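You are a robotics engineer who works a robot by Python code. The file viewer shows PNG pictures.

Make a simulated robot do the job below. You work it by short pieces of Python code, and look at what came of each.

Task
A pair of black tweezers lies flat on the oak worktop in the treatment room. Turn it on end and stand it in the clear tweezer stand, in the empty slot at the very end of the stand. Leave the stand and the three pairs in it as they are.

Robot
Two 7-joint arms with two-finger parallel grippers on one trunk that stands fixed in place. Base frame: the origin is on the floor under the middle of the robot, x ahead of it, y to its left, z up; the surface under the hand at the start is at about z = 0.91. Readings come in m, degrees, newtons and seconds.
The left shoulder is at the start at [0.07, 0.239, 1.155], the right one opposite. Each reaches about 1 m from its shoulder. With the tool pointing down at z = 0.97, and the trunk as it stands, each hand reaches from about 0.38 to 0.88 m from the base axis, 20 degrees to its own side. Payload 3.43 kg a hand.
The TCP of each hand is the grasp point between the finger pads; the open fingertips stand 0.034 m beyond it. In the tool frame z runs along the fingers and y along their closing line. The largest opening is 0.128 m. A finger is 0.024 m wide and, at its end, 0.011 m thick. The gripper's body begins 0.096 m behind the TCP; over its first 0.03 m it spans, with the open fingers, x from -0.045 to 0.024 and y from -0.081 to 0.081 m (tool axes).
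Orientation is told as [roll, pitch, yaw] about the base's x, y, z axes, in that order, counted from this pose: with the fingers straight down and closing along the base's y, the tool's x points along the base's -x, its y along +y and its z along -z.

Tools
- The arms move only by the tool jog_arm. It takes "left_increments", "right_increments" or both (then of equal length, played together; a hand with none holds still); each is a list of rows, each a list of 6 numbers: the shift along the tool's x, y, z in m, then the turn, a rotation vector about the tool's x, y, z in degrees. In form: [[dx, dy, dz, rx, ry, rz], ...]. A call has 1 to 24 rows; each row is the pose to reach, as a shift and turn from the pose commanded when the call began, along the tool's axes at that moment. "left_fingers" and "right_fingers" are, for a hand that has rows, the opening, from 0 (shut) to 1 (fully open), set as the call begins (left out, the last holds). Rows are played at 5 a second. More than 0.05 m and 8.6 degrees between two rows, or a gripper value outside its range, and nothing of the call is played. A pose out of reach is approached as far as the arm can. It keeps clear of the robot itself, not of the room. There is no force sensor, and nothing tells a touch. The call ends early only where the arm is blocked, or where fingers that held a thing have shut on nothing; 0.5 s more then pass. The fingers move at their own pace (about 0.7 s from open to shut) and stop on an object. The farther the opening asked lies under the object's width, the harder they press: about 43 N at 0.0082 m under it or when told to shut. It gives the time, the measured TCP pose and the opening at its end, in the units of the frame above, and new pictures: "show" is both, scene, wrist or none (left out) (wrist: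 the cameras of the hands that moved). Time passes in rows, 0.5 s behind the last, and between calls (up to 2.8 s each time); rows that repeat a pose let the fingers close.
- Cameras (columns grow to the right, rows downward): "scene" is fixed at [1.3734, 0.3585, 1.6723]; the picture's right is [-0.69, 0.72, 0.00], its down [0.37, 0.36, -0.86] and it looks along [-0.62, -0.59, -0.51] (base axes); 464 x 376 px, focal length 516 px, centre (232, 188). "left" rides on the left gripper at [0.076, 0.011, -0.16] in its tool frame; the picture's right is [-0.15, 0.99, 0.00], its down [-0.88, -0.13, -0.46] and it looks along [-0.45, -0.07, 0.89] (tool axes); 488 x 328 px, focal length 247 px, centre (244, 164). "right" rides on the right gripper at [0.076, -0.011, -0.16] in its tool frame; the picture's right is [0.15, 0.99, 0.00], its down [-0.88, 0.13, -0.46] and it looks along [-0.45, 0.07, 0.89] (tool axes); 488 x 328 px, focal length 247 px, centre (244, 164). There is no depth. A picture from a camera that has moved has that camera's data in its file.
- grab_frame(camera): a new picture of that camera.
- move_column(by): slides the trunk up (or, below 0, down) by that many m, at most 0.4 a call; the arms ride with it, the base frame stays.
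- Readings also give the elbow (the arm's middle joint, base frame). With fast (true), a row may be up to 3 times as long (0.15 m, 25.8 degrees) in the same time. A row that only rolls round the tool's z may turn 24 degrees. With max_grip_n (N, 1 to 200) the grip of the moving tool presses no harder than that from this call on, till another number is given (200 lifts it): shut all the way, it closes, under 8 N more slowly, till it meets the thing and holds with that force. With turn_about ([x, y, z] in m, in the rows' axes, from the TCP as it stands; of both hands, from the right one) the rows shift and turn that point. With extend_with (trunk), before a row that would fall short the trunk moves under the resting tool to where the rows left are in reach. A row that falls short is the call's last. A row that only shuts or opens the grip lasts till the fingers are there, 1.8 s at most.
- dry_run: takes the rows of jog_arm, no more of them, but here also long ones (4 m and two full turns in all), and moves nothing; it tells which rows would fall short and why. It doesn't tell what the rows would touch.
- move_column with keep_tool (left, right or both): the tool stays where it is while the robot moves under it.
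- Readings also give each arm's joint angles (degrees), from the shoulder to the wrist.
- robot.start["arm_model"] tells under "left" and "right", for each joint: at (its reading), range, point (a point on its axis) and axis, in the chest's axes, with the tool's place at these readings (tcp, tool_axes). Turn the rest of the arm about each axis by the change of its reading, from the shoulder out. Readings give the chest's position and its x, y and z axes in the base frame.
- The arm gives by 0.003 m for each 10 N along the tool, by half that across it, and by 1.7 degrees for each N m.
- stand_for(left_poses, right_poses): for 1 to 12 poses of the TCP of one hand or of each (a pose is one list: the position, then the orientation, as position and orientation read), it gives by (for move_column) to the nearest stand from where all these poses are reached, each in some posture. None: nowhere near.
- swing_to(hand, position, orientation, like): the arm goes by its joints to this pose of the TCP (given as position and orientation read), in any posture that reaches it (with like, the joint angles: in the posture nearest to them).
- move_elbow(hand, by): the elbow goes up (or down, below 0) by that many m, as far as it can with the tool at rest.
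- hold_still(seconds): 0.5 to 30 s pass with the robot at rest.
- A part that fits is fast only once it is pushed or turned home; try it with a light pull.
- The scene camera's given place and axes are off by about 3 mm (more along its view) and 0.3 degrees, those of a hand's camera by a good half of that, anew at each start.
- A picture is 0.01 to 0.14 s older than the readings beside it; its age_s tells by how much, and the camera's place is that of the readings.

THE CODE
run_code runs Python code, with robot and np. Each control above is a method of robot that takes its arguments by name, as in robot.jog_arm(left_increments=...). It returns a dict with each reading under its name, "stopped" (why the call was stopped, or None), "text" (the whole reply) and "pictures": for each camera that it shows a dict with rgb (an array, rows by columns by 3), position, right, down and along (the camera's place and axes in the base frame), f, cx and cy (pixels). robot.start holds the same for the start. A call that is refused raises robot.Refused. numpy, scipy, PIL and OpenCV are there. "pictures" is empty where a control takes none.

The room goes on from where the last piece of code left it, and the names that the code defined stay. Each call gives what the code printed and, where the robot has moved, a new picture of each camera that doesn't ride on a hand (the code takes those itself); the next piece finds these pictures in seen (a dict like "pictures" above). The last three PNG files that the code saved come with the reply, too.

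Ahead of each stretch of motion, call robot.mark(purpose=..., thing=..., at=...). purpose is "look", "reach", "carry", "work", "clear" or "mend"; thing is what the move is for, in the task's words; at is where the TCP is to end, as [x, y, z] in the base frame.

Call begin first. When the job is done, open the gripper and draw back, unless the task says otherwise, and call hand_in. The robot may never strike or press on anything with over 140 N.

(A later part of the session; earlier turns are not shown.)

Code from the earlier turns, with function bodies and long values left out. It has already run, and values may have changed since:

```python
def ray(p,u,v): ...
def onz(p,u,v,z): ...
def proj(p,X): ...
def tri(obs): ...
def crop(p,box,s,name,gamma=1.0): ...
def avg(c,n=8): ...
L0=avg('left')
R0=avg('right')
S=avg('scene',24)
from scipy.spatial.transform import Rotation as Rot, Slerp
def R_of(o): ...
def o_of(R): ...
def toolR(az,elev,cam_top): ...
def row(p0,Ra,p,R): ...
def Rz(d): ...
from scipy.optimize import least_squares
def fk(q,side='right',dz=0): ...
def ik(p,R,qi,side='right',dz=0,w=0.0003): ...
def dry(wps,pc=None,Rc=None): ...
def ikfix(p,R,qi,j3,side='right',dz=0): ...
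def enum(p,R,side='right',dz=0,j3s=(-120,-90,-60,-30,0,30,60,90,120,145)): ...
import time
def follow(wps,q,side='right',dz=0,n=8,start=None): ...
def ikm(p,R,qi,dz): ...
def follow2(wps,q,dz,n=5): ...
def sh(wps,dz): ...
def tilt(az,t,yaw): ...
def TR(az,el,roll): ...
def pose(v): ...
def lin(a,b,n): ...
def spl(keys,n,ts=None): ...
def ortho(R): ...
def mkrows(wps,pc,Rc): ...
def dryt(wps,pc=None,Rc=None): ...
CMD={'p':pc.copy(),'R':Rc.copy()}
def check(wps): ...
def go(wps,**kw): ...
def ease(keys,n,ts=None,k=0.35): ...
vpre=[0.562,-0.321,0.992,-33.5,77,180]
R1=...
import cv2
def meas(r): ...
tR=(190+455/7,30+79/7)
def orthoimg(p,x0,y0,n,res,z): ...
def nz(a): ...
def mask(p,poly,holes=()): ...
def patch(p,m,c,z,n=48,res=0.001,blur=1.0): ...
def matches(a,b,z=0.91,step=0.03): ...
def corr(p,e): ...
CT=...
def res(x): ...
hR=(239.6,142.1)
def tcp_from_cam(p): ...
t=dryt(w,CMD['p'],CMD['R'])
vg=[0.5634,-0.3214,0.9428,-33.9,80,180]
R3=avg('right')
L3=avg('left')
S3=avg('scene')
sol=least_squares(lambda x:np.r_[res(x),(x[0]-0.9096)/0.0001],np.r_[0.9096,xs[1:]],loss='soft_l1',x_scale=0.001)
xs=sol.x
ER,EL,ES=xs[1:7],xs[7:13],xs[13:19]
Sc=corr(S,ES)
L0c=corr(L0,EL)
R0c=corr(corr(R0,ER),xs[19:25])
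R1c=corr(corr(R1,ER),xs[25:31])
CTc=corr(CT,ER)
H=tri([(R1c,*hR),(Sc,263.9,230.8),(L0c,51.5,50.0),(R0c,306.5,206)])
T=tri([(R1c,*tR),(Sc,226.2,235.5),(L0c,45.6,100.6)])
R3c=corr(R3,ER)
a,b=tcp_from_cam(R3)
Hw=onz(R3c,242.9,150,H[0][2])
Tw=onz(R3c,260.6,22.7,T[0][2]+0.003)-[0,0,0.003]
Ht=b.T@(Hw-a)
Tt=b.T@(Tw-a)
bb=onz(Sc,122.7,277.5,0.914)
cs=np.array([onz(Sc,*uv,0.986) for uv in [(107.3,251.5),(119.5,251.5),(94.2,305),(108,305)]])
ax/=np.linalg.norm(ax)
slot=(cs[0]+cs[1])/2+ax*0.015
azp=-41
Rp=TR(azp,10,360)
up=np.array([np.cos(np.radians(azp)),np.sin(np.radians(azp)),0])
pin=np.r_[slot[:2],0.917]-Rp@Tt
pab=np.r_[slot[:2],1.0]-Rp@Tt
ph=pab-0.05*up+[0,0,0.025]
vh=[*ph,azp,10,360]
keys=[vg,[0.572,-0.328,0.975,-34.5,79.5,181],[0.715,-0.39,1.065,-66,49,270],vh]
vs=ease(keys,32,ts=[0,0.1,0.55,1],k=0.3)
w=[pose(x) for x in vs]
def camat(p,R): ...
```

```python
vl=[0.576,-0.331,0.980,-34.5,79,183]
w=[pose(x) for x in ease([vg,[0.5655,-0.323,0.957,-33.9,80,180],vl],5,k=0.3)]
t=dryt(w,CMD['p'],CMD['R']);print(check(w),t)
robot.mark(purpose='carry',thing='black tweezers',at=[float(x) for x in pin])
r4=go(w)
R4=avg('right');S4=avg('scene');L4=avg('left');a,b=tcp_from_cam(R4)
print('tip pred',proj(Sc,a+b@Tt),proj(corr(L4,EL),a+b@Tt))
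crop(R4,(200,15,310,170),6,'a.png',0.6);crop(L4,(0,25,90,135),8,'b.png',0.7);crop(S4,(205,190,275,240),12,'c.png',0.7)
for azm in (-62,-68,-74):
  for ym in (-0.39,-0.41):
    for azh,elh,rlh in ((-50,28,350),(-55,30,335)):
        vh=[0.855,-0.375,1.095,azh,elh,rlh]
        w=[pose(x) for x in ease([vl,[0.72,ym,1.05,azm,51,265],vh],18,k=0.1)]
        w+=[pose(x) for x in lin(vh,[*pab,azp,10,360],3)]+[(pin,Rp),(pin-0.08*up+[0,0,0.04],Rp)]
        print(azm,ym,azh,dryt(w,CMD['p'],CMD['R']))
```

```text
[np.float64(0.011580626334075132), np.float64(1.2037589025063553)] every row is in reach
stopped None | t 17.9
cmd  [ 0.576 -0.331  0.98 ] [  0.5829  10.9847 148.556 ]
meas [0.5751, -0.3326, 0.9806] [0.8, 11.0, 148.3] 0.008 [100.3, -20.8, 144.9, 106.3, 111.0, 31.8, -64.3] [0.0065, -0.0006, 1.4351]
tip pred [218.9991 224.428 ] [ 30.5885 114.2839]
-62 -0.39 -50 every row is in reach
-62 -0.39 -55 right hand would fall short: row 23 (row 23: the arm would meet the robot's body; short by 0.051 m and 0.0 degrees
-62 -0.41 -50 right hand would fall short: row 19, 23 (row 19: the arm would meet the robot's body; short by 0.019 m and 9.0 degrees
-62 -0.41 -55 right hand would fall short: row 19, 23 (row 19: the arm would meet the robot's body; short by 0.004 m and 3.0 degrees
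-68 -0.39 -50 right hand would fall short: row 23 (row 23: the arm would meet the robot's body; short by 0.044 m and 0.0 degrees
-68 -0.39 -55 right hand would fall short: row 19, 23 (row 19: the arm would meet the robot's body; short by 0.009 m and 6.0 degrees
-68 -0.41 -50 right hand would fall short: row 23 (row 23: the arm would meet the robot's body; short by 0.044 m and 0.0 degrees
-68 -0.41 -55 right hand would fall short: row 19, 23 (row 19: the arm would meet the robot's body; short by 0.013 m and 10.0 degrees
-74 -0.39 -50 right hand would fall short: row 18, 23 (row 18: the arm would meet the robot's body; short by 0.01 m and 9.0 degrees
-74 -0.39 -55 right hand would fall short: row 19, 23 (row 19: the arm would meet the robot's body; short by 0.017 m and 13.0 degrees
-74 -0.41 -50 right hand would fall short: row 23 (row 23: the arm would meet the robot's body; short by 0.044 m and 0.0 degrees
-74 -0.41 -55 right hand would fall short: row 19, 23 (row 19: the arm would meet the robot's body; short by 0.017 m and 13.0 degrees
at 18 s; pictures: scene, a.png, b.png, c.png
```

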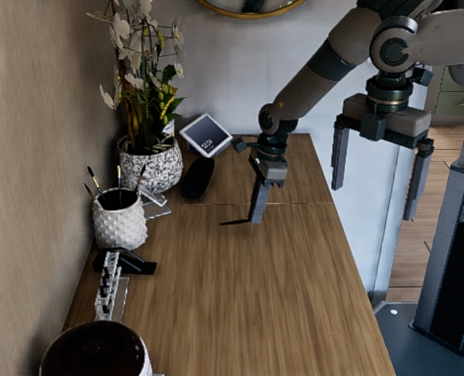

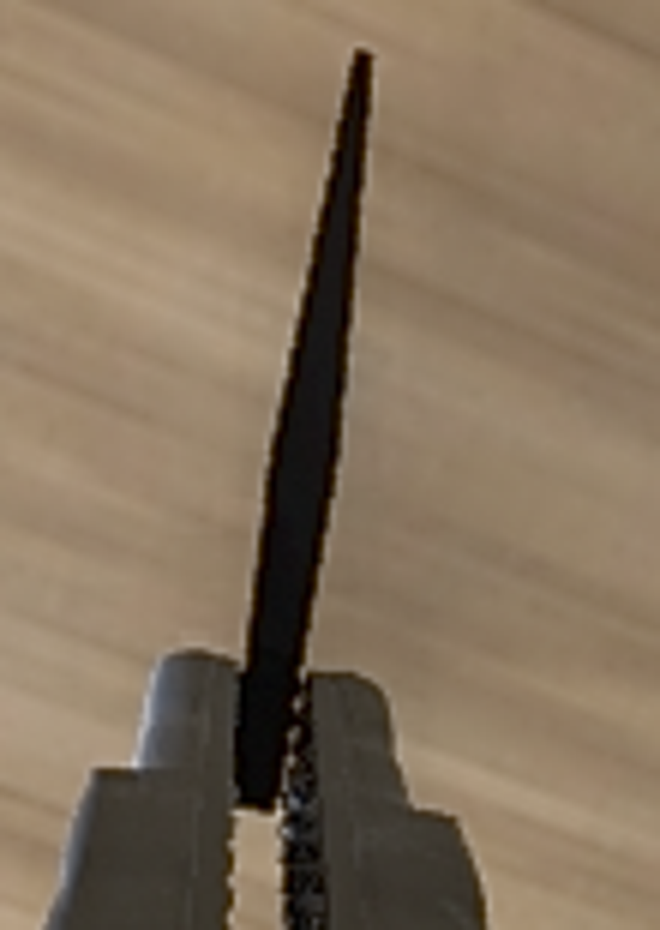

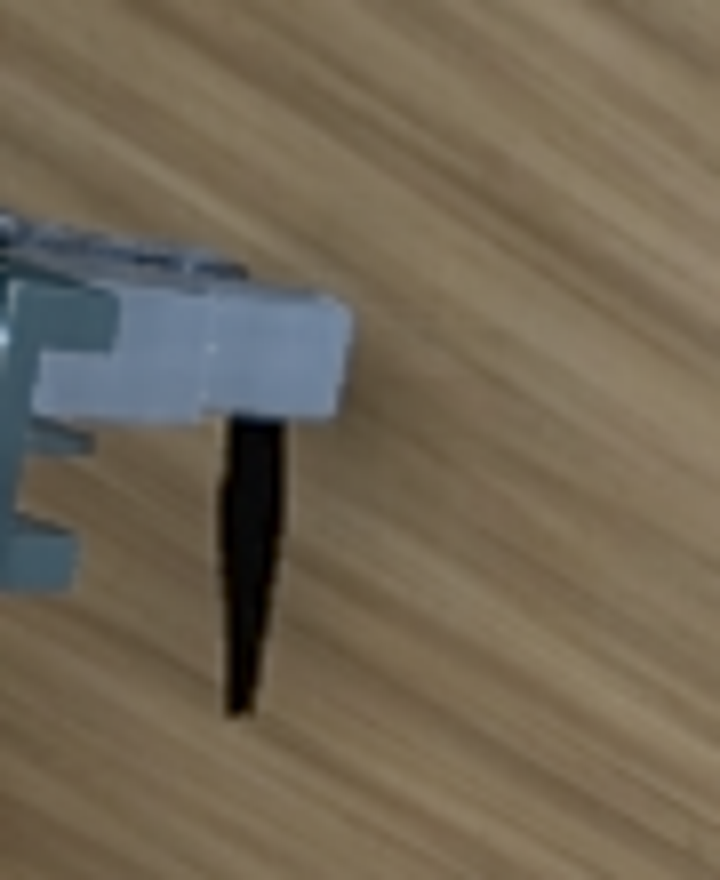

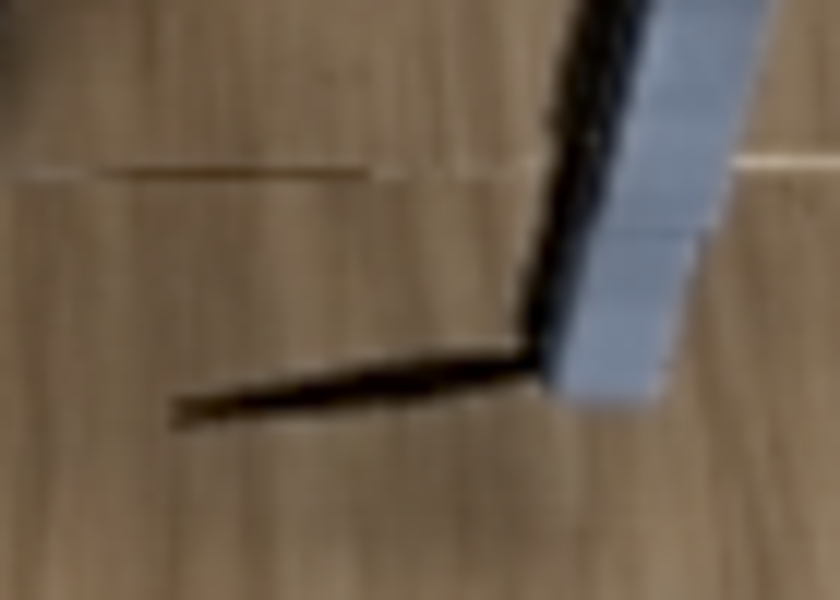

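```python
q4=np.array(r4['right_joint angles'])
def jpath(w,q,j3=145):
    out=[]
    for p,R in w:
        q,e=ikfix(p,R,q,j3,dz=0.281);out.append(np.r_[q,e])
    return np.array(out)
for m,vh in [([0.72,-0.39,1.05,-62,51,265],[0.855,-0.375,1.095,-50,28,350]),
             ([0.735,-0.405,1.05,-62,51,265],[0.865,-0.385,1.095,-43,28,350]),
             ([0.745,-0.41,1.05,-62,49,265],[0.865,-0.385,1.09,-41,28,350]),
             ([0.745,-0.41,1.05,-58,49,265],[0.865,-0.385,1.09,-41,28,350])]:
    w=[pose(x) for x in ease([vl,m,vh],24,k=0.1)]
    J=jpath(w,q4);print(m,vh,check(w));print(np.round(J[1::3]));print('max step',np.abs(np.diff(J,axis=0)).max(0),J[:,1].min())
    print(dryt(w,CMD['p'],CMD['R']))
    for az in (-41,-36):
        Rq=TR(az,10,360);pa=np.r_[slot[:2],1.0]-Rq@Tt;pi=pa-[0,0,0.083]
        w2=[pose(x) for x in ease([vl,m,vh],18,k=0.1)]+[pose(x) for x in lin(vh,[*pa,az,10,360],3)]+[(pi,Rq),(pi-0.07*up+[0,0,0.05],TR(az,25,360))]
        print(az,dryt(w2,CMD['p'],CMD['R']))
print([proj(camat(*pose(vh)),c) for c in list(cs)+[bb]],pose(vh)[0]+pose(vh)[1]@Tt)
for uv in [(121,250),(148,236),(155,274),(157,263),(94,268)]: print(uv,onz(Sc,*uv,0.9096))
print('cup',onz(L0c,38,195,0.93),'brush',onz(Sc,145,165,1.08))
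```

```text
[0.72, -0.39, 1.05, -62, 51, 265] [0.855, -0.375, 1.095, -50, 28, 350] [np.float64(0.014564441685029109), np.float64(8.074843500535945)]
[[101. -21. 145. 103. 111.  27. -69.   0.]
 [101. -21. 145. 100. 109.  19. -76.   0.]
 [101. -21. 145.  94.  88.  10. -69.   0.]
 [100. -21. 145.  87.  18.   7. -17.   0.]
 [ 99. -21. 145.  80. -24.  12.   2.   0.]
 [ 97. -20. 145.  73. -40.  18.  -5.   0.]
 [ 95. -20. 145.  67. -52.  22. -18.   0.]
 [ 93. -19. 145.  63. -65.  24. -29.   0.]]
max step [ 0.6845  0.2531  0.      2.3946 26.3259  3.0161 19.7305  0.    ] -20.91914928578433
every row is in reach
-41 right hand would fall short: row 23 (row 23: the arm would meet the robot's body; short by 0.045 m and 11.0 degrees
-36 right hand would fall short: row 19 (row 19: the arm would meet the robot's body; short by 0.019 m and 10.0 degrees
[0.735, -0.405, 1.05, -62, 51, 265] [0.865, -0.385, 1.095, -43, 28, 350] [np.float64(0.01690668083462158), np.float64(8.512991599431148)]
[[101. -20. 145. 103. 110.  27. -68.   0.]
 [101. -19. 145.  98. 105.  18. -72.   0.]
 [101. -19. 145.  91.  78.  10. -60.   0.]
 [100. -18. 145.  83.  13.   9. -13.   0.]
 [ 98. -18. 145.  76. -22.  14.  -1.   0.]
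 [ 96. -18. 145.  70. -41.  18.  -7.   0.]
 [ 95. -17. 145.  66. -59.  19. -15.   0.]
 [ 93. -17. 145.  65. -83.  19. -15.   0.]]
max step [ 0.6301  0.2856  0.      2.6187 23.8911  2.9654 17.5837  0.    ] -20.23717317332438
right hand would fall short: row 22 (row 22: the arm would meet the robot's body; short by 0.01 m and 8.0 degrees
-41 right hand would fall short: row 23 (row 23: the arm would meet the robot's body; short by 0.026 m and 5.0 degrees
-36 right hand would fall short: row 23 (row 23: the arm would meet the robot's body; short by 0.043 m and 10.0 degrees
[0.745, -0.41, 1.05, -62, 49, 265] [0.865, -0.385, 1.09, -41, 28, 350] [np.float64(0.01848007901571032), np.float64(8.624574861228506)]
[[101. -20. 145. 102. 111.  26. -68.   0.]
 [101. -19. 145.  97. 105.  17. -73.   0.]
 [100. -18. 145.  89.  72.   8. -53.   0.]
 [ 99. -18. 145.  81.  -1.   9.   1.   0.]
 [ 97. -18. 145.  73. -29.  15.   5.   0.]
 [ 95. -17. 145.  68. -45.  19.  -4.   0.]
 [ 94. -17. 145.  65. -64.  19. -11.   0.]
 [ 93. -17. 145.  66. -91.  19.  -9.   0.]]
max step [ 0.6645  0.2967  0.      2.8191 27.4629  3.2339 21.0454  0.    ] -20.219475771059965
right hand would fall short: row 21 (row 21: the arm would meet the robot's body; short by 0.009 m and 8.0 degrees
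-41 right hand would fall short: row 15 (row 15: the arm would meet the robot's body; short by 0.006 m and 5.0 degrees
-36 right hand would fall short: row 15 (row 15: the arm would meet the robot's body; short by 0.006 m and 5.0 degrees
[0.745, -0.41, 1.05, -58, 49, 265] [0.865, -0.385, 1.09, -41, 28, 350] [np.float64(0.01848007901571032), np.float64(8.301992020860643)]
[[101. -20. 145. 102. 111.  27. -70.   0.]
 [101. -19. 145.  97. 110.  18. -79.   0.]
 [101. -18. 145.  90.  92.   9. -77.   0.]
 [ 99. -18. 145.  83.   6.   5.  -9.   0.]
 [ 97. -18. 145.  76. -37.  11.  10.   0.]
 [ 96. -17. 145.  71. -55.  15.   3.   0.]
 [ 94. -17. 145.  67. -71.  17.  -5.   0.]
 [ 93. -17. 145.  66. -93.  18.  -7.   0.]]
max step [ 0.6236  0.346   0.      2.5567 35.2122  3.159  28.299   0.    ] -20.171861940813542
right hand would fall short: row 20 (row 20: the arm would meet the robot's body; short by 0.009 m and 8.0 degrees
-41 right hand would fall short: row 15 (row 15: the arm would meet the robot's body; short by 0.006 m and 5.0 degrees
-36 right hand would fall short: row 15 (row 15: the arm would meet the robot's body; short by 0.006 m and 5.0 degrees
[array([235.6407,  61.3702]), array([236.934 ,  49.7255]), array([386.1472,  59.2798]), array([403.4962,  47.7276]), array([234.8447, -24.2773])] [ 0.8767 -0.376   0.9937]
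(121, 250) [ 0.8476 -0.5164  0.9096]
(148, 236) [ 0.7683 -0.5145  0.9096]
(155, 274) [ 0.8469 -0.3897  0.9096]
(157, 263) [ 0.8193 -0.4166  0.9096]
(94, 268) [ 0.9291 -0.506   0.9096]
cup [ 0.8266 -0.479   0.93  ] brush [ 0.7303 -0.5508  1.08  ]
at 18 s; pictures: scene
```

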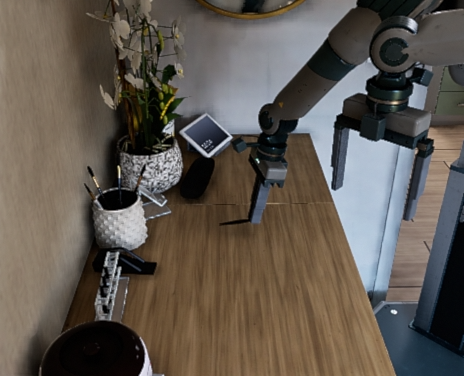

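```python
import itertools
t=time.time();good=[]
for mp,azm,rm,(azh,rlh) in itertools.product([(0.71,-0.39),(0.73,-0.41),(0.755,-0.41)],(-64,-72,-80),(250,270,290),((-48,350),(-43,350))):
    m=[*mp,1.06,azm,50,rm];vh=[0.868,-0.385,1.095,azh,29,rlh]
    w2=[pose(x) for x in ease([vl,m,vh],18,k=0.1)]+[pose(x) for x in lin(vh,[*pab,azp,10,360],3)]+[(pin,Rp),(pin-0.09*up+[0,0,0.04],Rp)]
    s=dryt(w2,CMD['p'],CMD['R']);c=check([pose(x) for x in ease([vl,m,vh],24,k=0.1)])
    print(mp,azm,rm,azh,round(c[1],1),s.replace('right hand would fall short: ','').replace("the arm would meet the robot's body",'body'))
print(time.time()-t)
```

```text
(0.71, -0.39) -64 250 -48 10.4 row 10, 23 (row 10: body; short by 0.018 m and 10.0 degrees
(0.71, -0.39) -64 250 -43 10.8 row 18, 23 (row 18: body; short by 0.004 m and 4.0 degrees
(0.71, -0.39) -64 270 -48 8.0 row 20 (row 20: body; short by 0.013 m and 9.0 degrees
(0.71, -0.39) -64 270 -43 8.2 row 18, 23 (row 18: body; short by 0.013 m and 8.0 degrees
(0.71, -0.39) -64 290 -48 7.6 row 19, 23 (row 19: body; short by 0.005 m and 3.0 degrees
(0.71, -0.39) -64 290 -43 7.7 row 10, 18, 23 (row 10: body; short by 0.018 m and 10.0 degrees
(0.71, -0.39) -72 250 -48 11.2 row 19, 23 (row 19: body; short by 0.003 m and 2.0 degrees
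(0.71, -0.39) -72 250 -43 11.6 row 18, 23 (row 18: body; short by 0.017 m and 15.0 degrees
(0.71, -0.39) -72 270 -48 8.5 row 23 (row 23: body; short by 0.024 m and 0.0 degrees
(0.71, -0.39) -72 270 -43 9.0 row 18, 23 (row 18: body; short by 0.016 m and 11.0 degrees
(0.71, -0.39) -72 290 -48 7.4 row 19, 23 (row 19: body; short by 0.012 m and 8.0 degrees
(0.71, -0.39) -72 290 -43 7.5 row 18, 23 (row 18: body; short by 0.017 m and 8.0 degrees
(0.71, -0.39) -80 250 -48 12.1 row 19, 23 (row 19: body; short by 0.006 m and 3.0 degrees
(0.71, -0.39) -80 250 -43 12.5 row 18, 23 (row 18: body; short by 0.008 m and 8.0 degrees
(0.71, -0.39) -80 270 -48 9.5 row 19, 23 (row 19: body; short by 0.011 m and 8.0 degrees
(0.71, -0.39) -80 270 -43 9.9 row 18, 23 (row 18: body; short by 0.016 m and 13.0 degrees
(0.71, -0.39) -80 290 -48 7.5 row 19, 23 (row 19: body; short by 0.012 m and 8.0 degrees
(0.71, -0.39) -80 290 -43 7.8 row 18, 23 (row 18: body; short by 0.017 m and 10.0 degrees
(0.73, -0.41) -64 250 -48 10.4 row 19, 23 (row 19: body; short by 0.012 m and 8.0 degrees
(0.73, -0.41) -64 250 -43 10.8 row 18, 23 (row 18: body; short by 0.014 m and 14.0 degrees
(0.73, -0.41) -64 270 -48 8.0 row 19, 23 (row 19: body; short by 0.013 m and 9.0 degrees
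(0.73, -0.41) -64 270 -43 8.2 row 17, 23 (row 17: body; short by 0.007 m and 5.0 degrees
(0.73, -0.41) -64 290 -48 7.6 row 18, 23 (row 18: body; short by 0.013 m and 6.0 degrees
(0.73, -0.41) -64 290 -43 7.7 row 16, 23 (row 16: body; short by 0.014 m and 7.0 degrees
(0.73, -0.41) -72 250 -48 11.2 row 19, 23 (row 19: body; short by 0.012 m and 9.0 degrees
(0.73, -0.41) -72 250 -43 11.6 row 17, 23 (row 17: body; short by 0.006 m and 7.0 degrees
(0.73, -0.41) -72 270 -48 8.5 row 18, 23 (row 18: body; short by 0.011 m and 8.0 degrees
(0.73, -0.41) -72 270 -43 9.0 row 17, 23 (row 17: body; short by 0.014 m and 12.0 degrees
(0.73, -0.41) -72 290 -48 7.4 row 18, 23 (row 18: body; short by 0.01 m and 5.0 degrees
(0.73, -0.41) -72 290 -43 7.5 row 17, 23 (row 17: body; short by 0.007 m and 4.0 degrees
(0.73, -0.41) -80 250 -48 12.1 row 18, 23 (row 18: body; short by 0.003 m and 4.0 degrees
(0.73, -0.41) -80 250 -43 12.5 row 17, 23 (row 17: body; short by 0.003 m and 3.0 degrees
(0.73, -0.41) -80 270 -48 9.5 row 18, 23 (row 18: body; short by 0.014 m and 12.0 degrees
(0.73, -0.41) -80 270 -43 9.9 row 17, 19, 23 (row 17: body; short by 0.014 m and 12.0 degrees
(0.73, -0.41) -80 290 -48 7.5 row 18, 23 (row 18: body; short by 0.014 m and 9.0 degrees
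(0.73, -0.41) -80 290 -43 7.8 row 17, 23 (row 17: body; short by 0.007 m and 5.0 degrees
(0.755, -0.41) -64 250 -48 10.4 row 18, 23 (row 18: body; short by 0.003 m and 3.0 degrees
(0.755, -0.41) -64 250 -43 10.8 row 17, 23 (row 17: body; short by 0.011 m and 14.0 degrees
(0.755, -0.41) -64 270 -48 8.0 row 23 (row 23: body; short by 0.049 m and 0.0 degrees
(0.755, -0.41) -64 270 -43 8.2 row 17, 23 (row 17: body; short by 0.011 m and 10.0 degrees
(0.755, -0.41) -64 290 -48 7.6 row 17, 23 (row 17: body; short by 0.01 m and 6.0 degrees
(0.755, -0.41) -64 290 -43 7.7 row 16, 19 (row 16: body; short by 0.007 m and 5.0 degrees
(0.755, -0.41) -72 250 -48 11.2 row 18, 23 (row 18: body; short by 0.011 m and 14.0 degrees
(0.755, -0.41) -72 250 -43 11.6 row 17, 23 (row 17: body; short by 0.005 m and 7.0 degrees
(0.755, -0.41) -72 270 -48 8.5 row 18, 23 (row 18: body; short by 0.01 m and 11.0 degrees
(0.755, -0.41) -72 270 -43 9.0 row 23 (row 23: body; short by 0.047 m and 0.0 degrees
(0.755, -0.41) -72 290 -48 7.4 row 17, 23 (row 17: body; short by 0.012 m and 8.0 degrees
(0.755, -0.41) -72 290 -43 7.5 row 17, 19, 23 (row 17: body; short by 0.01 m and 8.0 degrees
(0.755, -0.41) -80 250 -48 12.1 row 18, 23 (row 18: body; short by 0.008 m and 12.0 degrees
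(0.755, -0.41) -80 250 -43 12.5 row 17, 23 (row 17: body; short by 0.002 m and 3.0 degrees
(0.755, -0.41) -80 270 -48 9.5 row 17, 23 (row 17: body; short by 0.003 m and 3.0 degrees
(0.755, -0.41) -80 270 -43 9.9 row 19, 23 (row 19: body; short by 0.013 m and 9.0 degrees
(0.755, -0.41) -80 290 -48 7.5 row 17, 23 (row 17: body; short by 0.006 m and 5.0 degrees
(0.755, -0.41) -80 290 -43 7.8 row 17, 23 (row 17: body; short by 0.01 m and 9.0 degrees
41.19535517692566
at 18 s; pictures: scene
```

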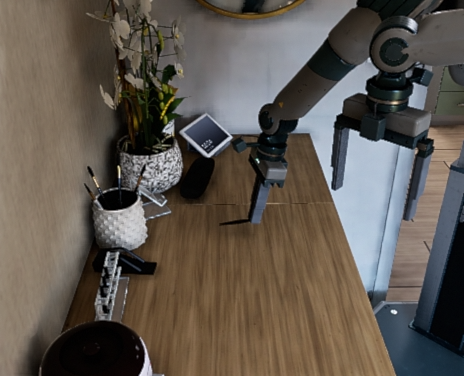

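```python
def dry2(wps,ld):
    rr=mkrows(wps,CMD['p'],CMD['R']);n=len(rr)
    ll=[[float(x) for x in np.array(ld)*min(1,(i+1)/8)]+[0,0,0] for i in range(n)]
    try: return robot.dry_run(right_increments=rr,left_increments=ll)['text']
    except Exception as e: return 'ERR '+str(e)
for mp,azm,rm,azh in [((0.71,-0.39),-64,270,-48),((0.73,-0.41),-64,270,-48),((0.73,-0.41),-64,270,-43),((0.755,-0.41),-72,270,-48)]:
    m=[*mp,1.06,azm,50,rm];vh=[0.868,-0.385,1.095,azh,29,350]
    w2=[pose(x) for x in ease([vl,m,vh],18,k=0.1)]+[pose(x) for x in lin(vh,[*pab,azp,10,360],3)]+[(pin,Rp),(pin-0.09*up+[0,0,0.04],Rp)]
    print(dry2(w2,[0,0.13,-0.05]));print('   ',dry2(w2,[0,0,0]))
for j3 in (145,120,90,60):
    J=jpath(w2[10:],np.array([98,-18,j3,76,-22,14,-1.]),j3)
    print(j3);print(np.round(J[4:],1))
    print([ (np.round(fk(q[:7],dz=.281)[2][3],2),np.round(fk(q[:7],dz=.281)[2][5],2)) for q in J[[7,-1]]])
```

```text
right hand would fall short: row 20 (row 20: the arm would meet the robot's body; short by 0.013 m and 9.0 degrees; another posture of the arm reaches the last pose; with extend_with the robot looks for a place from which the rows are in reach)
    right hand would fall short: row 20 (row 20: the arm would meet the robot's body; short by 0.013 m and 9.0 degrees; another posture of the arm reaches the last pose; with extend_with the robot looks for a place from which the rows are in reach)
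right hand would fall short: row 19, 23 (row 19: the arm would meet the robot's body; short by 0.013 m and 9.0 degrees; another posture of the arm reaches the last pose; with extend_with the robot looks for a place from which the rows are in reach)
    right hand would fall short: row 19, 23 (row 19: the arm would meet the robot's body; short by 0.013 m and 9.0 degrees; another posture of the arm reaches the last pose; with extend_with the robot looks for a place from which the rows are in reach)
right hand would fall short: row 17, 23 (row 17: the arm would meet the robot's body; short by 0.007 m and 5.0 degrees; another posture of the arm reaches the last pose; with extend_with the robot looks for a place from which the rows are in reach)
    right hand would fall short: row 17, 23 (row 17: the arm would meet the robot's body; short by 0.007 m and 5.0 degrees; another posture of the arm reaches the last pose; with extend_with the robot looks for a place from which the rows are in reach)
right hand would fall short: row 18, 23 (row 18: the arm would meet the robot's body; short by 0.01 m and 11.0 degrees; another posture of the arm reaches the last pose; with extend_with the robot looks for a place from which the rows are in reach)
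    right hand would fall short: row 18, 23 (row 18: the arm would meet the robot's body; short by 0.01 m and 11.0 degrees; another posture of the arm reaches the last pose; with extend_with the robot looks for a place from which the rows are in reach)
145
[[  92.1  -15.2  145.    55.3  -39.    30.3  -34.     0. ]
 [  92.   -15.6  145.    56.   -46.3   27.9  -37.3    0. ]
 [  92.1  -16.   145.    57.6  -56.2   24.9  -37.9    0. ]
 [  92.2  -16.5  145.    59.9  -70.4   21.9  -34.2    0. ]
 [  89.6  -15.6  145.    57.9  -85.6   26.5  -24.2    0. ]
 [  86.6  -14.2  145.    54.8  -95.7   32.1  -19.4    0. ]
 [  83.1  -12.2  145.    50.3 -102.4   38.   -18.4    0. ]
 [  69.    -5.9  145.    26.5  -91.1   40.5  -32.9    0. ]
 [  82.4  -21.5  145.    64.8 -105.2   44.7   -5.8    0. ]]
[(array([ 0.49, -0.14,  1.43]), array([ 0.73, -0.23,  1.21])), (array([ 0.47, -0.1 ,  1.36]), array([ 0.66, -0.19,  1.09]))]
120
[[ 84.3 -22.  120.   55.2   4.7  26.5 -59.5   0. ]
 [ 84.1 -22.4 120.   56.   -0.1  22.7 -65.    0. ]
 [ 84.  -23.  120.1  57.6  -6.8  17.9 -68.7   0. ]
 [ 84.6 -23.  122.2  59.3 -23.4  12.8 -63.8   0. ]
 [ 81.4 -22.7 120.   57.9 -51.7  14.1 -38.    0. ]
 [ 78.9 -20.9 120.   54.8 -71.4  19.6 -22.7   0. ]
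 [ 76.  -18.4 120.   50.3 -81.   26.3 -17.7   0. ]
 [ 65.3  -9.3 120.   26.5 -65.1  34.3 -35.1   0. ]
 [ 79.4 -23.  137.9  62.6 -99.9  40.8  -5.9   0.2]]
[(array([ 0.47, -0.1 ,  1.38]), array([ 0.73, -0.23,  1.21])), (array([ 0.46, -0.09,  1.34]), array([ 0.66, -0.2 ,  1.09]))]
90
[[  72.7  -23.    90.    51.2   48.1   35.5  -82.     0.1]
 [  72.3  -23.    90.    51.    46.9   31.7  -90.9    0.1]
 [  71.9  -23.    90.    51.2   47.    27.3 -101.     0.2]
 [  71.3  -23.    90.    51.9   49.5   21.9 -113.4    0.2]
 [  69.2  -23.    90.    52.3   31.    15.2  -98.7    0.1]
 [  67.1  -23.    90.    53.    -3.7   11.4  -67.6    0. ]
 [  65.2  -21.2   90.    50.3  -37.5   14.7  -37.2    0. ]
 [  59.5  -10.8   90.    26.5  -28.1   28.9  -44.9    0. ]
 [  58.9  -23.    89.6   44.4  -33.4   27.5  -38.3    0.5]]
[(array([ 0.46, -0.1 ,  1.31]), array([ 0.75, -0.24,  1.21])), (array([ 0.42, -0.1 ,  1.23]), array([ 0.7 , -0.2 ,  1.06]))]
60
[[  60.7  -22.    60.    55.2   81.3   46.2  -93.8    0. ]
 [  60.2  -22.4   60.    56.    82.2   42.1 -104.7    0. ]
 [  59.3  -23.    59.8   57.6   85.    37.7 -117.3    0. ]
 [  57.6  -23.    57.8   59.3   91.8   34.  -132.2    0. ]
 [  56.8  -22.7   60.    57.9   83.1   25.2 -128.6    0. ]
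 [  55.4  -20.9   60.    54.8   68.3   18.6 -116.8    0. ]
 [  54.4  -18.4   60.    50.2   39.7   15.   -90.9    0. ]
 [  53.7   -9.3   60.    26.4   14.3   28.   -60.6    0. ]
 [  39.5  -23.    42.1   62.5   63.9   19.8 -102.1    0.2]]
[(array([ 0.42, -0.1 ,  1.23]), array([ 0.73, -0.23,  1.21])), (array([ 0.35, -0.09,  1.14]), array([ 0.66, -0.2 ,  1.09]))]
at 18 s; pictures: scene
```

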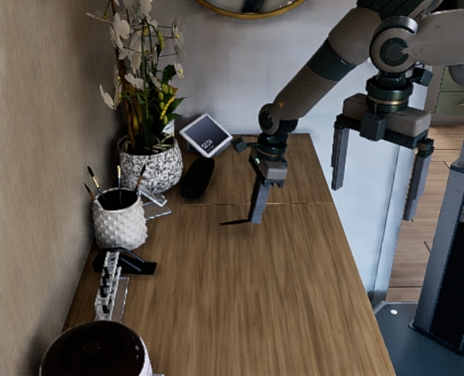

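```python
m=[0.72,-0.39,1.05,-62,51,267];vh=[0.855,-0.375,1.095,-50,28,350]
w=[pose(x) for x in ease([vl,m,vh],24,k=0.15)]
t=dryt(w,CMD['p'],CMD['R']);c=check(w);print(c,t, min((p+R@Tt)[2] for p,R in w))
if 'every row' in t and c[1]<8.55:
    robot.mark(purpose='carry',thing='black tweezers',at=[float(x) for x in pin])
    r5=go(w)
    R5=avg('right');S5=avg('scene');L5=avg('left');a,b=tcp_from_cam(R5);print(a,o_of(b))
    R5c=corr(R5,ER);print([proj(R5c,c) for c in cs])
    crop(R5,(0,0,488,328),2,'a.png',0.8);crop(R5,(230,0,480,110),6,'b.png',0.8)
```

```text
[np.float64(0.014867908566529463), np.float64(8.370630141414768)] every row is in reach 0.9583231028736517
stopped stopped in row 7 (right hand): the held thing left the tool; the commanded pose is now the measured one | t 19.7
cmd  [ 0.855 -0.375  1.095] [ 18.0862 -60.4045 -70.5855]
meas [0.6533, -0.3741, 1.0212] [20.1, 17.7, 175.7] 0.0 [100.6, -23.2, 141.5, 98.0, 104.9, 17.2, -78.4] [0.0066, 0.0005, 1.4342]
[ 0.6534 -0.3734  1.0216] [ 20.1664  17.7416 175.7041]
[array([ 305.8822, -233.8105]), array([ 282.8956, -212.5085]), array([  90.5642, -677.6638]), array([  48.5712, -655.3706])]
at 20 s; pictures: scene, a.png, b.png
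```

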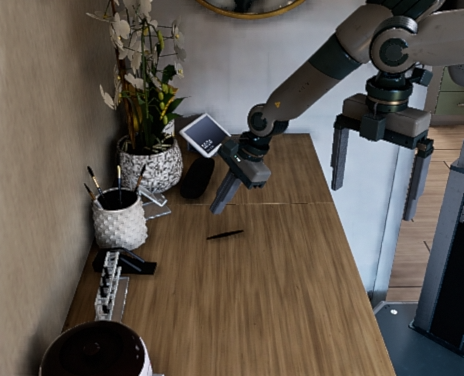

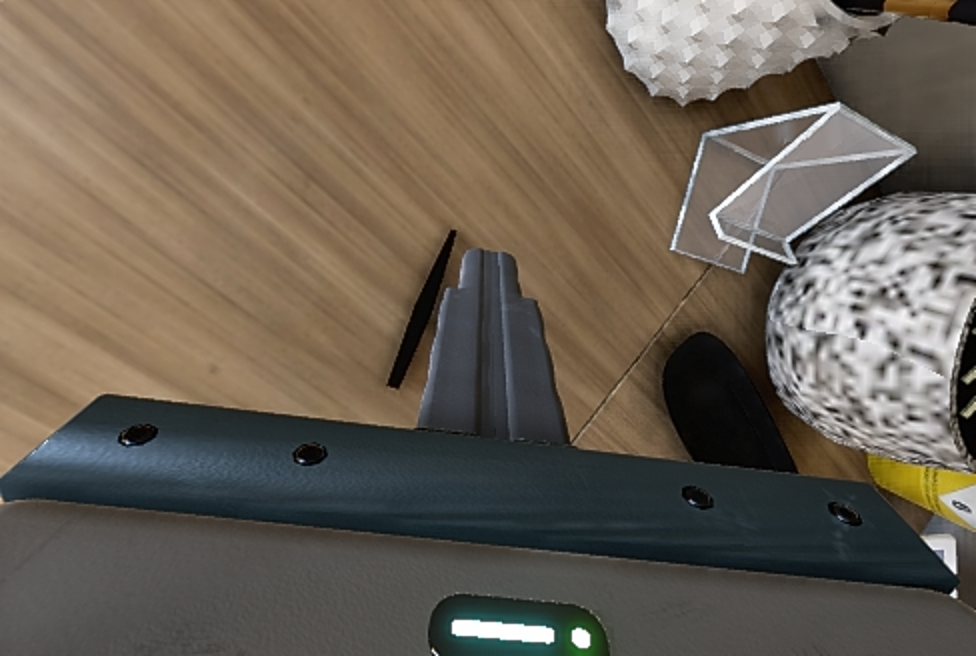

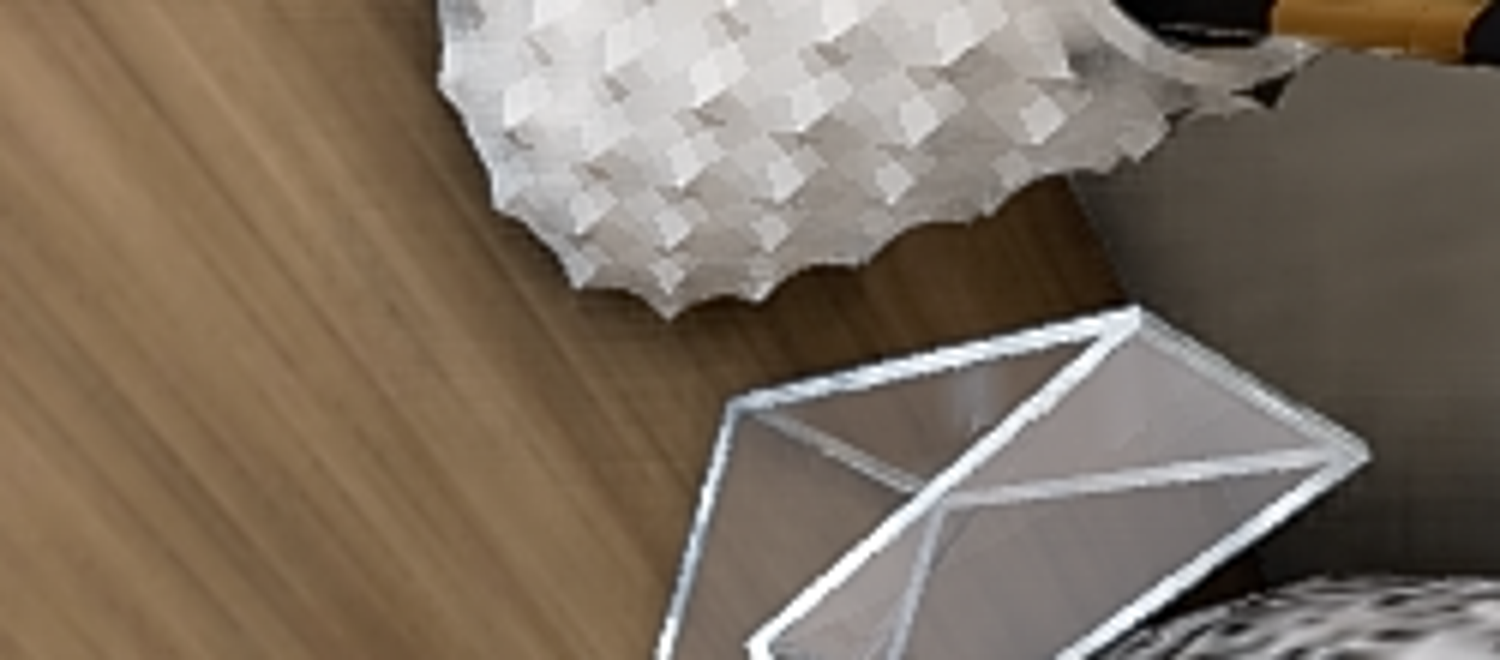

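```python
pm,Rm=meas(r5);a,b=tcp_from_cam(R5);CMD['p']=(pm+a)/2;CMD['R']=ortho((Rm+b)/2)
L5c=corr(L5,EL);S5c=corr(S5,ES)
crop(R5,(180,105,250,205),9,'a.png',0.55);crop(L5,(0,55,80,145),10,'b.png',0.6);crop(S5,(195,218,255,253),14,'c.png',0.7)
def widths(p,Hh,Th,half=0.011):
    ax=(Th-Hh)/np.linalg.norm(Th-Hh);out=[]
    g=((p['rgb'].mean(2)/255)**1.5).astype(np.float32)
    for s in np.arange(0.006,0.094,0.008):
        ws=[]
        for ds in np.linspace(-0.003,0.003,7):
            c=Hh+ax*(s+ds);d=c-p['position'];n=np.cross(ax,d);n/=np.linalg.norm(n)
            ts=np.linspace(-half,half,89);uv=np.array([proj(p,c+n*t) for t in ts]).astype(np.float32)-0.5
            v=cv2.remap(g,uv[None,:,0],uv[None,:,1],cv2.INTER_LINEAR)[0];bg=np.linspace(v[:10].mean(),v[-10:].mean(),89)
            ws.append(((bg-v)/(bg-0.012)).sum()*(ts[1]-ts[0]))
        out.append(np.mean(ws)*1000)
    return np.array(out),abs(n[2])
Wd={}
for nm,p in dict(R1=R1c,L0=L0c,S=Sc).items():
    Wd[nm]=widths(p,H[0],T[0]);print(nm,np.round(Wd[nm][0],1),Wd[nm][1])
for nm in('L0','S'):
    s=Wd[nm][1];s0=Wd['R1'][1];A=np.array([[np.sqrt(1-s0**2),s0],[np.sqrt(1-s*s),s]]);print(nm,np.round(np.linalg.solve(A,np.array([Wd['R1'][0],Wd[nm][0]])),1))
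for nm,p in dict(R3=R3,R4=R4).items():
    q=dict(CTc);q['rgb']=p['rgb'];print(nm,np.round(widths(q,Ht,Tt)[0],1))
a,b=tcp_from_cam(R4)
for nm,p in dict(L4=corr(L4,EL),S4=corr(S4,ES)).items(): print(nm,[np.round(x,2) for x in widths(p,a+b@Ht,a+b@Tt)])
```

```text
R1 [10.1 12.3 12.7 12.3 13.1 13.1 12.6 12.2 11.4 10.2  8.9] 0.041780926028796246
L0 [ 8.3  9.9 11.6 12.3 13.3 13.8 13.2 12.1 10.5  8.9  7.9] 0.5289978403312398
S [ 6.   7.1  9.1  9.7 10.8 11.2 11.2  9.9  9.   8.   7. ] 0.8030484215125386
L0 [[10.1 12.4 12.6 12.2 12.9 12.9 12.4 12.1 11.3 10.2  8.9]
 [-0.4 -1.2  1.7  3.6  4.5  5.4  5.1  3.5  1.7  0.5  0.6]]
S [[10.1 12.4 12.6 12.2 12.9 12.9 12.4 12.1 11.3 10.1  8.9]
 [-0.  -0.4  2.   3.1  3.9  4.4  4.8  3.4  2.9  2.5  2.1]]
R3 [22.  22.2 21.8 17.  16.2 14.7 13.4 12.8 11.6 10.8  9.5]
R4 [15.4 16.2  4.9  9.3  9.5 10.1  9.1  8.1  7.1  5.5  4.7]
L4 [array([-0.75, -0.12, -0.03, 10.15, 10.55, 11.57, 11.85, 10.06,  9.42,
        6.76,  5.5 ]), np.float64(0.57)]
S4 [array([-6.34,  2.51,  8.27,  8.77, 10.38, 10.63,  9.85,  8.91,  7.86,
        6.92,  6.21]), np.float64(0.82)]
at 20 s; pictures: a.png, b.png, c.png
```

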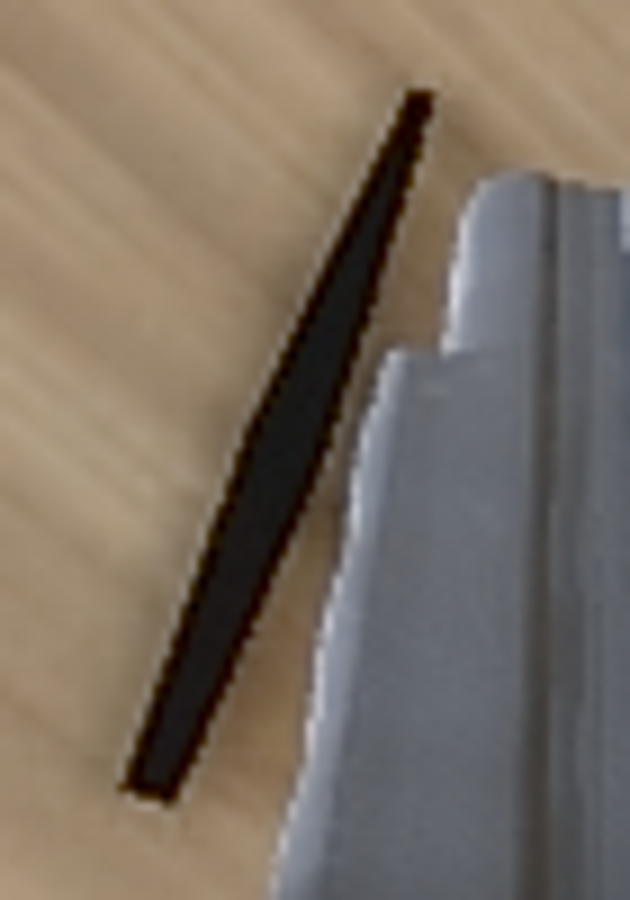

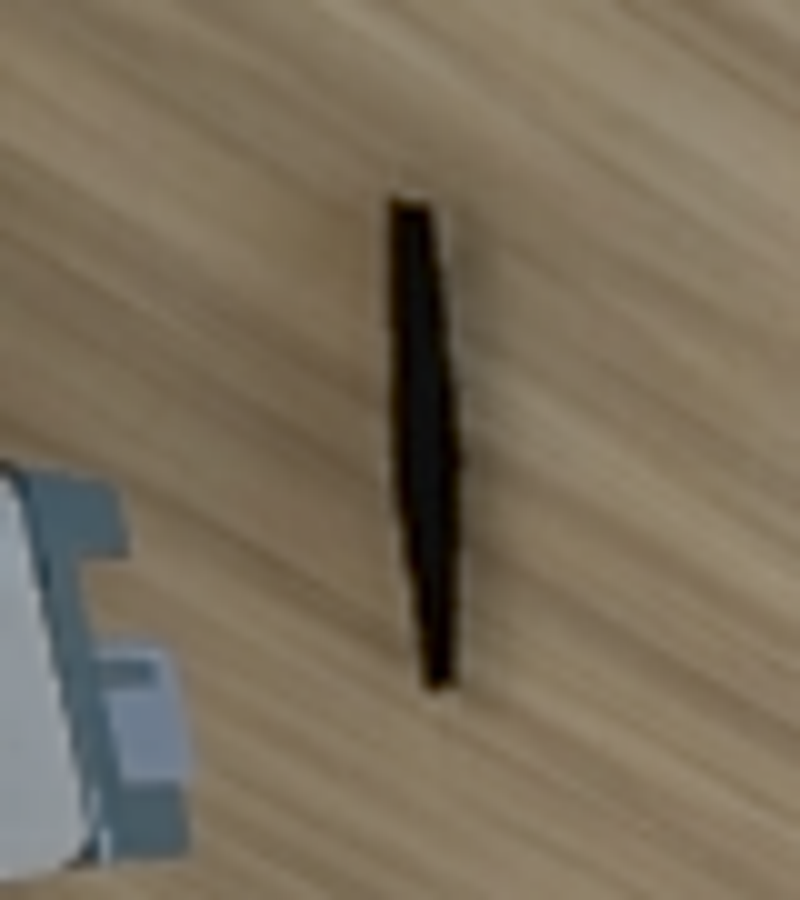

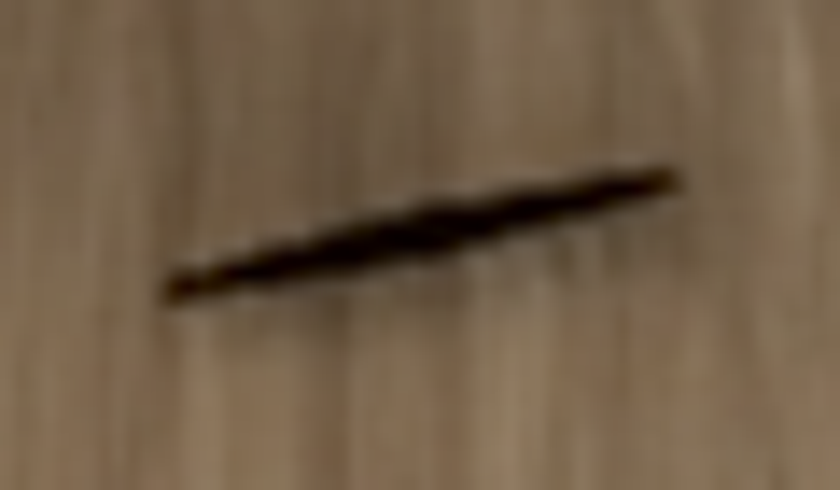

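```python
H2=tri([(R5c,196.5,193.7),(L5c,41,74.8),(S5c,243.6,230.7)]);T2=tri([(R5c,226.9,114.8),(L5c,44.1,124),(S5c,206.5,238.8)]);print(H2,T2)
d=T2[0]-H2[0];az2=np.degrees(np.arctan2(d[1],d[0]));print(np.linalg.norm(d),az2);u2=np.r_[d[:2]/np.linalg.norm(d[:2]),0]
g2=H2[0]+0.022*u2;g2[2]=0.9436;Rg2=TR(az2,90,180);print(g2,o_of(Rg2))
def slp(pa,Ra,pb,Rb,n,k=0.4,via=None):
    t=np.linspace(0,1,n+1)[1:];t=t-k*np.sin(2*np.pi*t)/(2*np.pi);t=np.clip(t,0,1);sl=Slerp([0,1],Rot.from_matrix([Ra,Rb]))
    via=(np.array(pa)+pb)/2 if via is None else np.array(via)
    return [((1-s)**2*np.array(pa)+2*s*(1-s)*via+s*s*np.array(pb),sl(s).as_matrix()) for s in t]
wre=slp(CMD['p'],CMD['R'],g2+[0,0,0.018],Rg2,10)
print(check(wre),dryt(wre+[(g2,Rg2)],CMD['p'],CMD['R']))
q5=np.array(r5['right_joint angles']);qg2,e=ikfix(g2,Rg2,q5,135,dz=0.28);print(np.round(qg2),e)
# camera body extent from the scene picture at the first hover
a,b=tcp_from_cam(R1)
for uv in [(215+218/8,115+160/8),(215+268/8,115+245/8),(215+278/8,115+128/8),(215+230/8,115+205/8)]:
    o,dd=ray(Sc,*uv);o=b.T@(o-a);dd=b.T@dd
    print([np.round(o+dd*(y-o[1])/dd[1],3) for y in (-0.025,0.003)])
Tt2=np.array([0.0735,0,0.031])
for dz in (0.28,0.2):
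  for az in (-25,-33,-41):
    for elv,zt in ((0,0.995),(6,0.927)):
        Rq=TR(az,elv,360);pq=np.r_[slot[:2],zt]-Rq@Tt2
        print(dz,az,elv,pq,[(np.round(q).astype(int).tolist(),round(e,2)) for q,e in [ikfix(pq,Rq,np.array([80,-12,j3,50,-100,40,-18.]),j3,dz=dz) for j3 in (140,90)]])
```

```text
(array([ 0.5937, -0.3563,  0.9138]), [array([-0.2,  0.7]), array([ 0.6, -0. ]), array([-0.4, -0.2])]) (array([ 0.6808, -0.3973,  0.9144]), [array([0.2, 0.1]), array([0.3, 0. ]), array([-0. , -0.1])])
0.09620219577926639 -25.201886416970158
[ 0.6137 -0.3657  0.9436] [  0.       0.     154.7981]
[np.float64(0.009927693493357514), np.float64(4.378210311068903)] every row is in reach
[ 90. -15. 135.  85.  84.  45. -42.] 2.833595556197891e-11
[array([ 0.103, -0.025, -0.18 ]), array([ 0.094,  0.003, -0.169])]
[array([ 0.084, -0.025, -0.157]), array([ 0.073,  0.003, -0.145])]
[array([ 0.089, -0.025, -0.191]), array([ 0.079,  0.003, -0.18 ])]
[array([ 0.097, -0.025, -0.168]), array([ 0.087,  0.003, -0.156])]
0.28 -25 0 [ 0.8968 -0.4118  1.0685] [([77, -9, 140, 52, -132, 50, 11], np.float64(0.0)), ([59, -17, 90, 52, -102, 28, 28], np.float64(0.0))]
0.28 -25 6 [ 0.9039 -0.4151  1.0033] [([69, -5, 140, 38, -127, 41, 3], np.float64(0.0)), ([57, -11, 90, 38, -89, 24, 14], np.float64(0.0))]
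0.28 -33 0 [ 0.8989 -0.408   1.0685] [([75, -10, 140, 46, -116, 47, -3], np.float64(0.0)), ([60, -17, 90, 46, -74, 26, -1], np.float64(0.0))]
0.28 -33 6 [ 0.9055 -0.4123  1.0033] [([67, -5, 140, 29, -106, 39, -16], np.float64(0.0)), ([58, -9, 90, 28, -54, 26, -21], np.float64(0.0))]
0.28 -41 0 [ 0.9015 -0.4045  1.0685] [([73, -10, 140, 36, -97, 47, -22], np.float64(0.0)), ([61, -15, 90, 36, -44, 32, -30], np.float64(0.0))]
0.28 -41 6 [ 0.9074 -0.4097  1.0033] [([62, -2, 140, 10, -81, 43, -42], np.float64(0.06)), ([58, -3, 90, 10, -28, 39, -46], np.float64(0.06))]
0.2 -25 0 [ 0.8968 -0.4118  1.0685] [([87, -13, 140, 66, -139, 50, 17], np.float64(0.0)), ([65, -23, 90, 66, -123, 27, 48], np.float64(0.0))]
0.2 -25 6 [ 0.9039 -0.4151  1.0033] [([81, -10, 140, 57, -137, 43, 15], np.float64(0.0)), ([62, -19, 90, 57, -120, 22, 44], np.float64(0.0))]
0.2 -33 0 [ 0.8989 -0.408   1.0685] [([86, -14, 140, 61, -123, 46, 4], np.float64(0.0)), ([66, -23, 90, 60, -95, 21, 19], np.float64(0.03))]
0.2 -33 6 [ 0.9055 -0.4123  1.0033] [([80, -11, 140, 52, -119, 40, -1], np.float64(0.0)), ([63, -19, 90, 52, -84, 17, 9], np.float64(0.0))]
0.2 -41 0 [ 0.9015 -0.4045  1.0685] [([84, -15, 140, 54, -104, 45, -13], np.float64(0.0)), ([66, -23, 90, 54, -56, 21, -20], np.float64(0.0))]
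0.2 -41 6 [ 0.9074 -0.4097  1.0033] [([78, -11, 140, 43, -97, 40, -20], np.float64(0.0)), ([64, -18, 90, 43, -40, 22, -34], np.float64(0.0))]
at 20 s; pictures: scene
```

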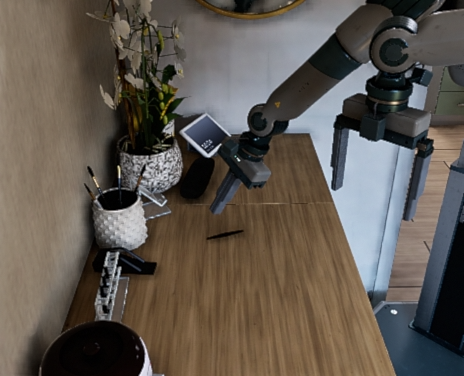

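```python
def go(wps,**kw):
    r=robot.jog_arm(right_increments=mkrows(wps,CMD['p'],CMD['R']),**kw)
    if r['stopped'] is None: CMD['p'],CMD['R']=np.array(wps[-1][0]),wps[-1][1]
    else: CMD['p'],CMD['R']=meas(r)
    print('stopped',r['stopped'],'| t',r['time']);print('cmd ',CMD['p'],o_of(CMD['R']))
    print('meas',r['right_position'],r['right_orientation'],r['right_grip_width'],r['right_joint angles'],r['chest position'])
    return r
Rg2=TR(az2,90.4,180);g2[2]=0.9438
w=slp(CMD['p'],CMD['R'],g2+[0,0,0.012],Rg2,9,k=0.3,via=g2+[0.004,0,0.05])+[(g2+[0,0,h],Rg2) for h in (0.006,0.002,0)]
t=dryt(w,CMD['p'],CMD['R']);print(check(w),t)
if 'every row' in t:
    robot.mark(purpose='mend',thing='black tweezers',at=[float(x) for x in g2])
    r6=go(w,right_fingers=0.2)
    R6=avg('right');L6=avg('left');S6=avg('scene');a,b=tcp_from_cam(R6);print(a,o_of(b))
    R6c=corr(R6,ER);print(proj(R6c,H2[0]),proj(R6c,T2[0]))
    crop(R6,(200,20,310,180),6,'a.png',0.6);crop(S6,(195,205,265,255),12,'c.png',0.7)
```

```text
[np.float64(0.011086947423576236), np.float64(4.618600079957079)] every row is in reach
stopped None | t 22.5
cmd  [ 0.6137 -0.3657  0.9438] [  0.      -0.4    154.7981]
meas [0.6148, -0.3664, 0.9437] [0.0, -0.5, 154.8] 0.0259 [92.0, -13.2, 137.9, 85.5, 82.1, 43.2, -42.8] [0.0066, -0.0006, 1.4362]
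[ 0.6134 -0.3656  0.9438] [  0.0798  -0.388  154.808 ]
[239.6809 163.505 ] [259.466   39.7357]
at 23 s; pictures: scene, a.png, c.png
```

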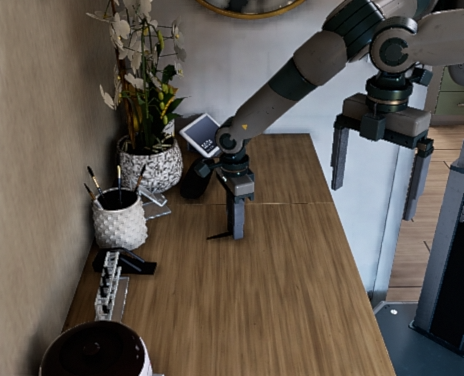

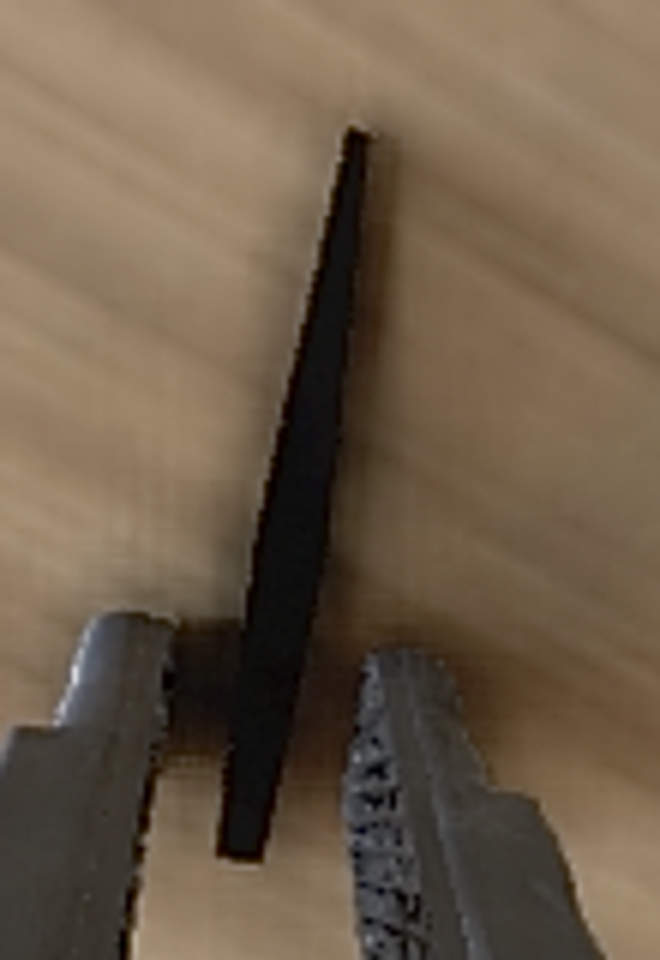

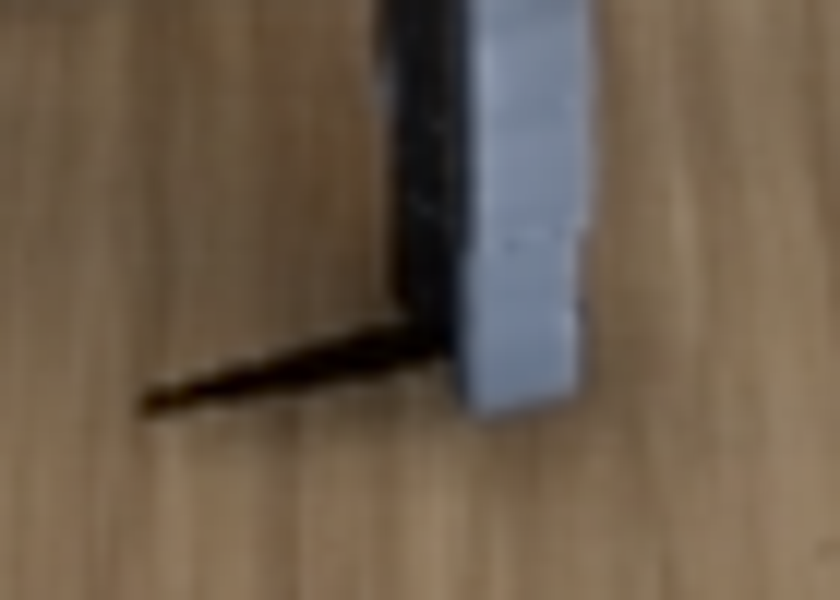

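```python
robot.mark(purpose='mend',thing='black tweezers',at=[float(x) for x in g2])
g3=g2+[0.0002,0.0005,-0.0009]
r=go([(g3,Rg2)])
r7=go([(g3,Rg2)],right_fingers=0.0,max_grip_n=12)
R7=avg('right');S7=avg('scene');a7,b7=tcp_from_cam(R7);print(a7,o_of(b7))
crop(R7,(200,20,310,180),6,'a.png',0.6);crop(S7,(195,205,265,255),12,'c.png',0.7)
```

```text
stopped None | t 22.8
cmd  [ 0.6139 -0.3652  0.9429] [  0.      -0.4    154.7981]
meas [0.6148, -0.3663, 0.9437] [0.0, -0.4, 154.8] 0.0259 [92.0, -13.2, 138.0, 85.5, 82.2, 43.1, -42.9] [0.0064, -0.0003, 1.4362]
stopped None | t 24.4
cmd  [ 0.6139 -0.3652  0.9429] [  0.      -0.4    154.7981]
meas [0.6144, -0.3665, 0.9437] [0.0, -0.2, 154.9] 0.0079 [92.1, -13.2, 138.1, 85.7, 82.4, 43.0, -43.2] [0.0063, -0.0003, 1.4362]
[ 0.6138 -0.3661  0.9432] [ -0.0417  -0.2607 154.8676]
at 24 s; pictures: scene, a.png, c.png
```

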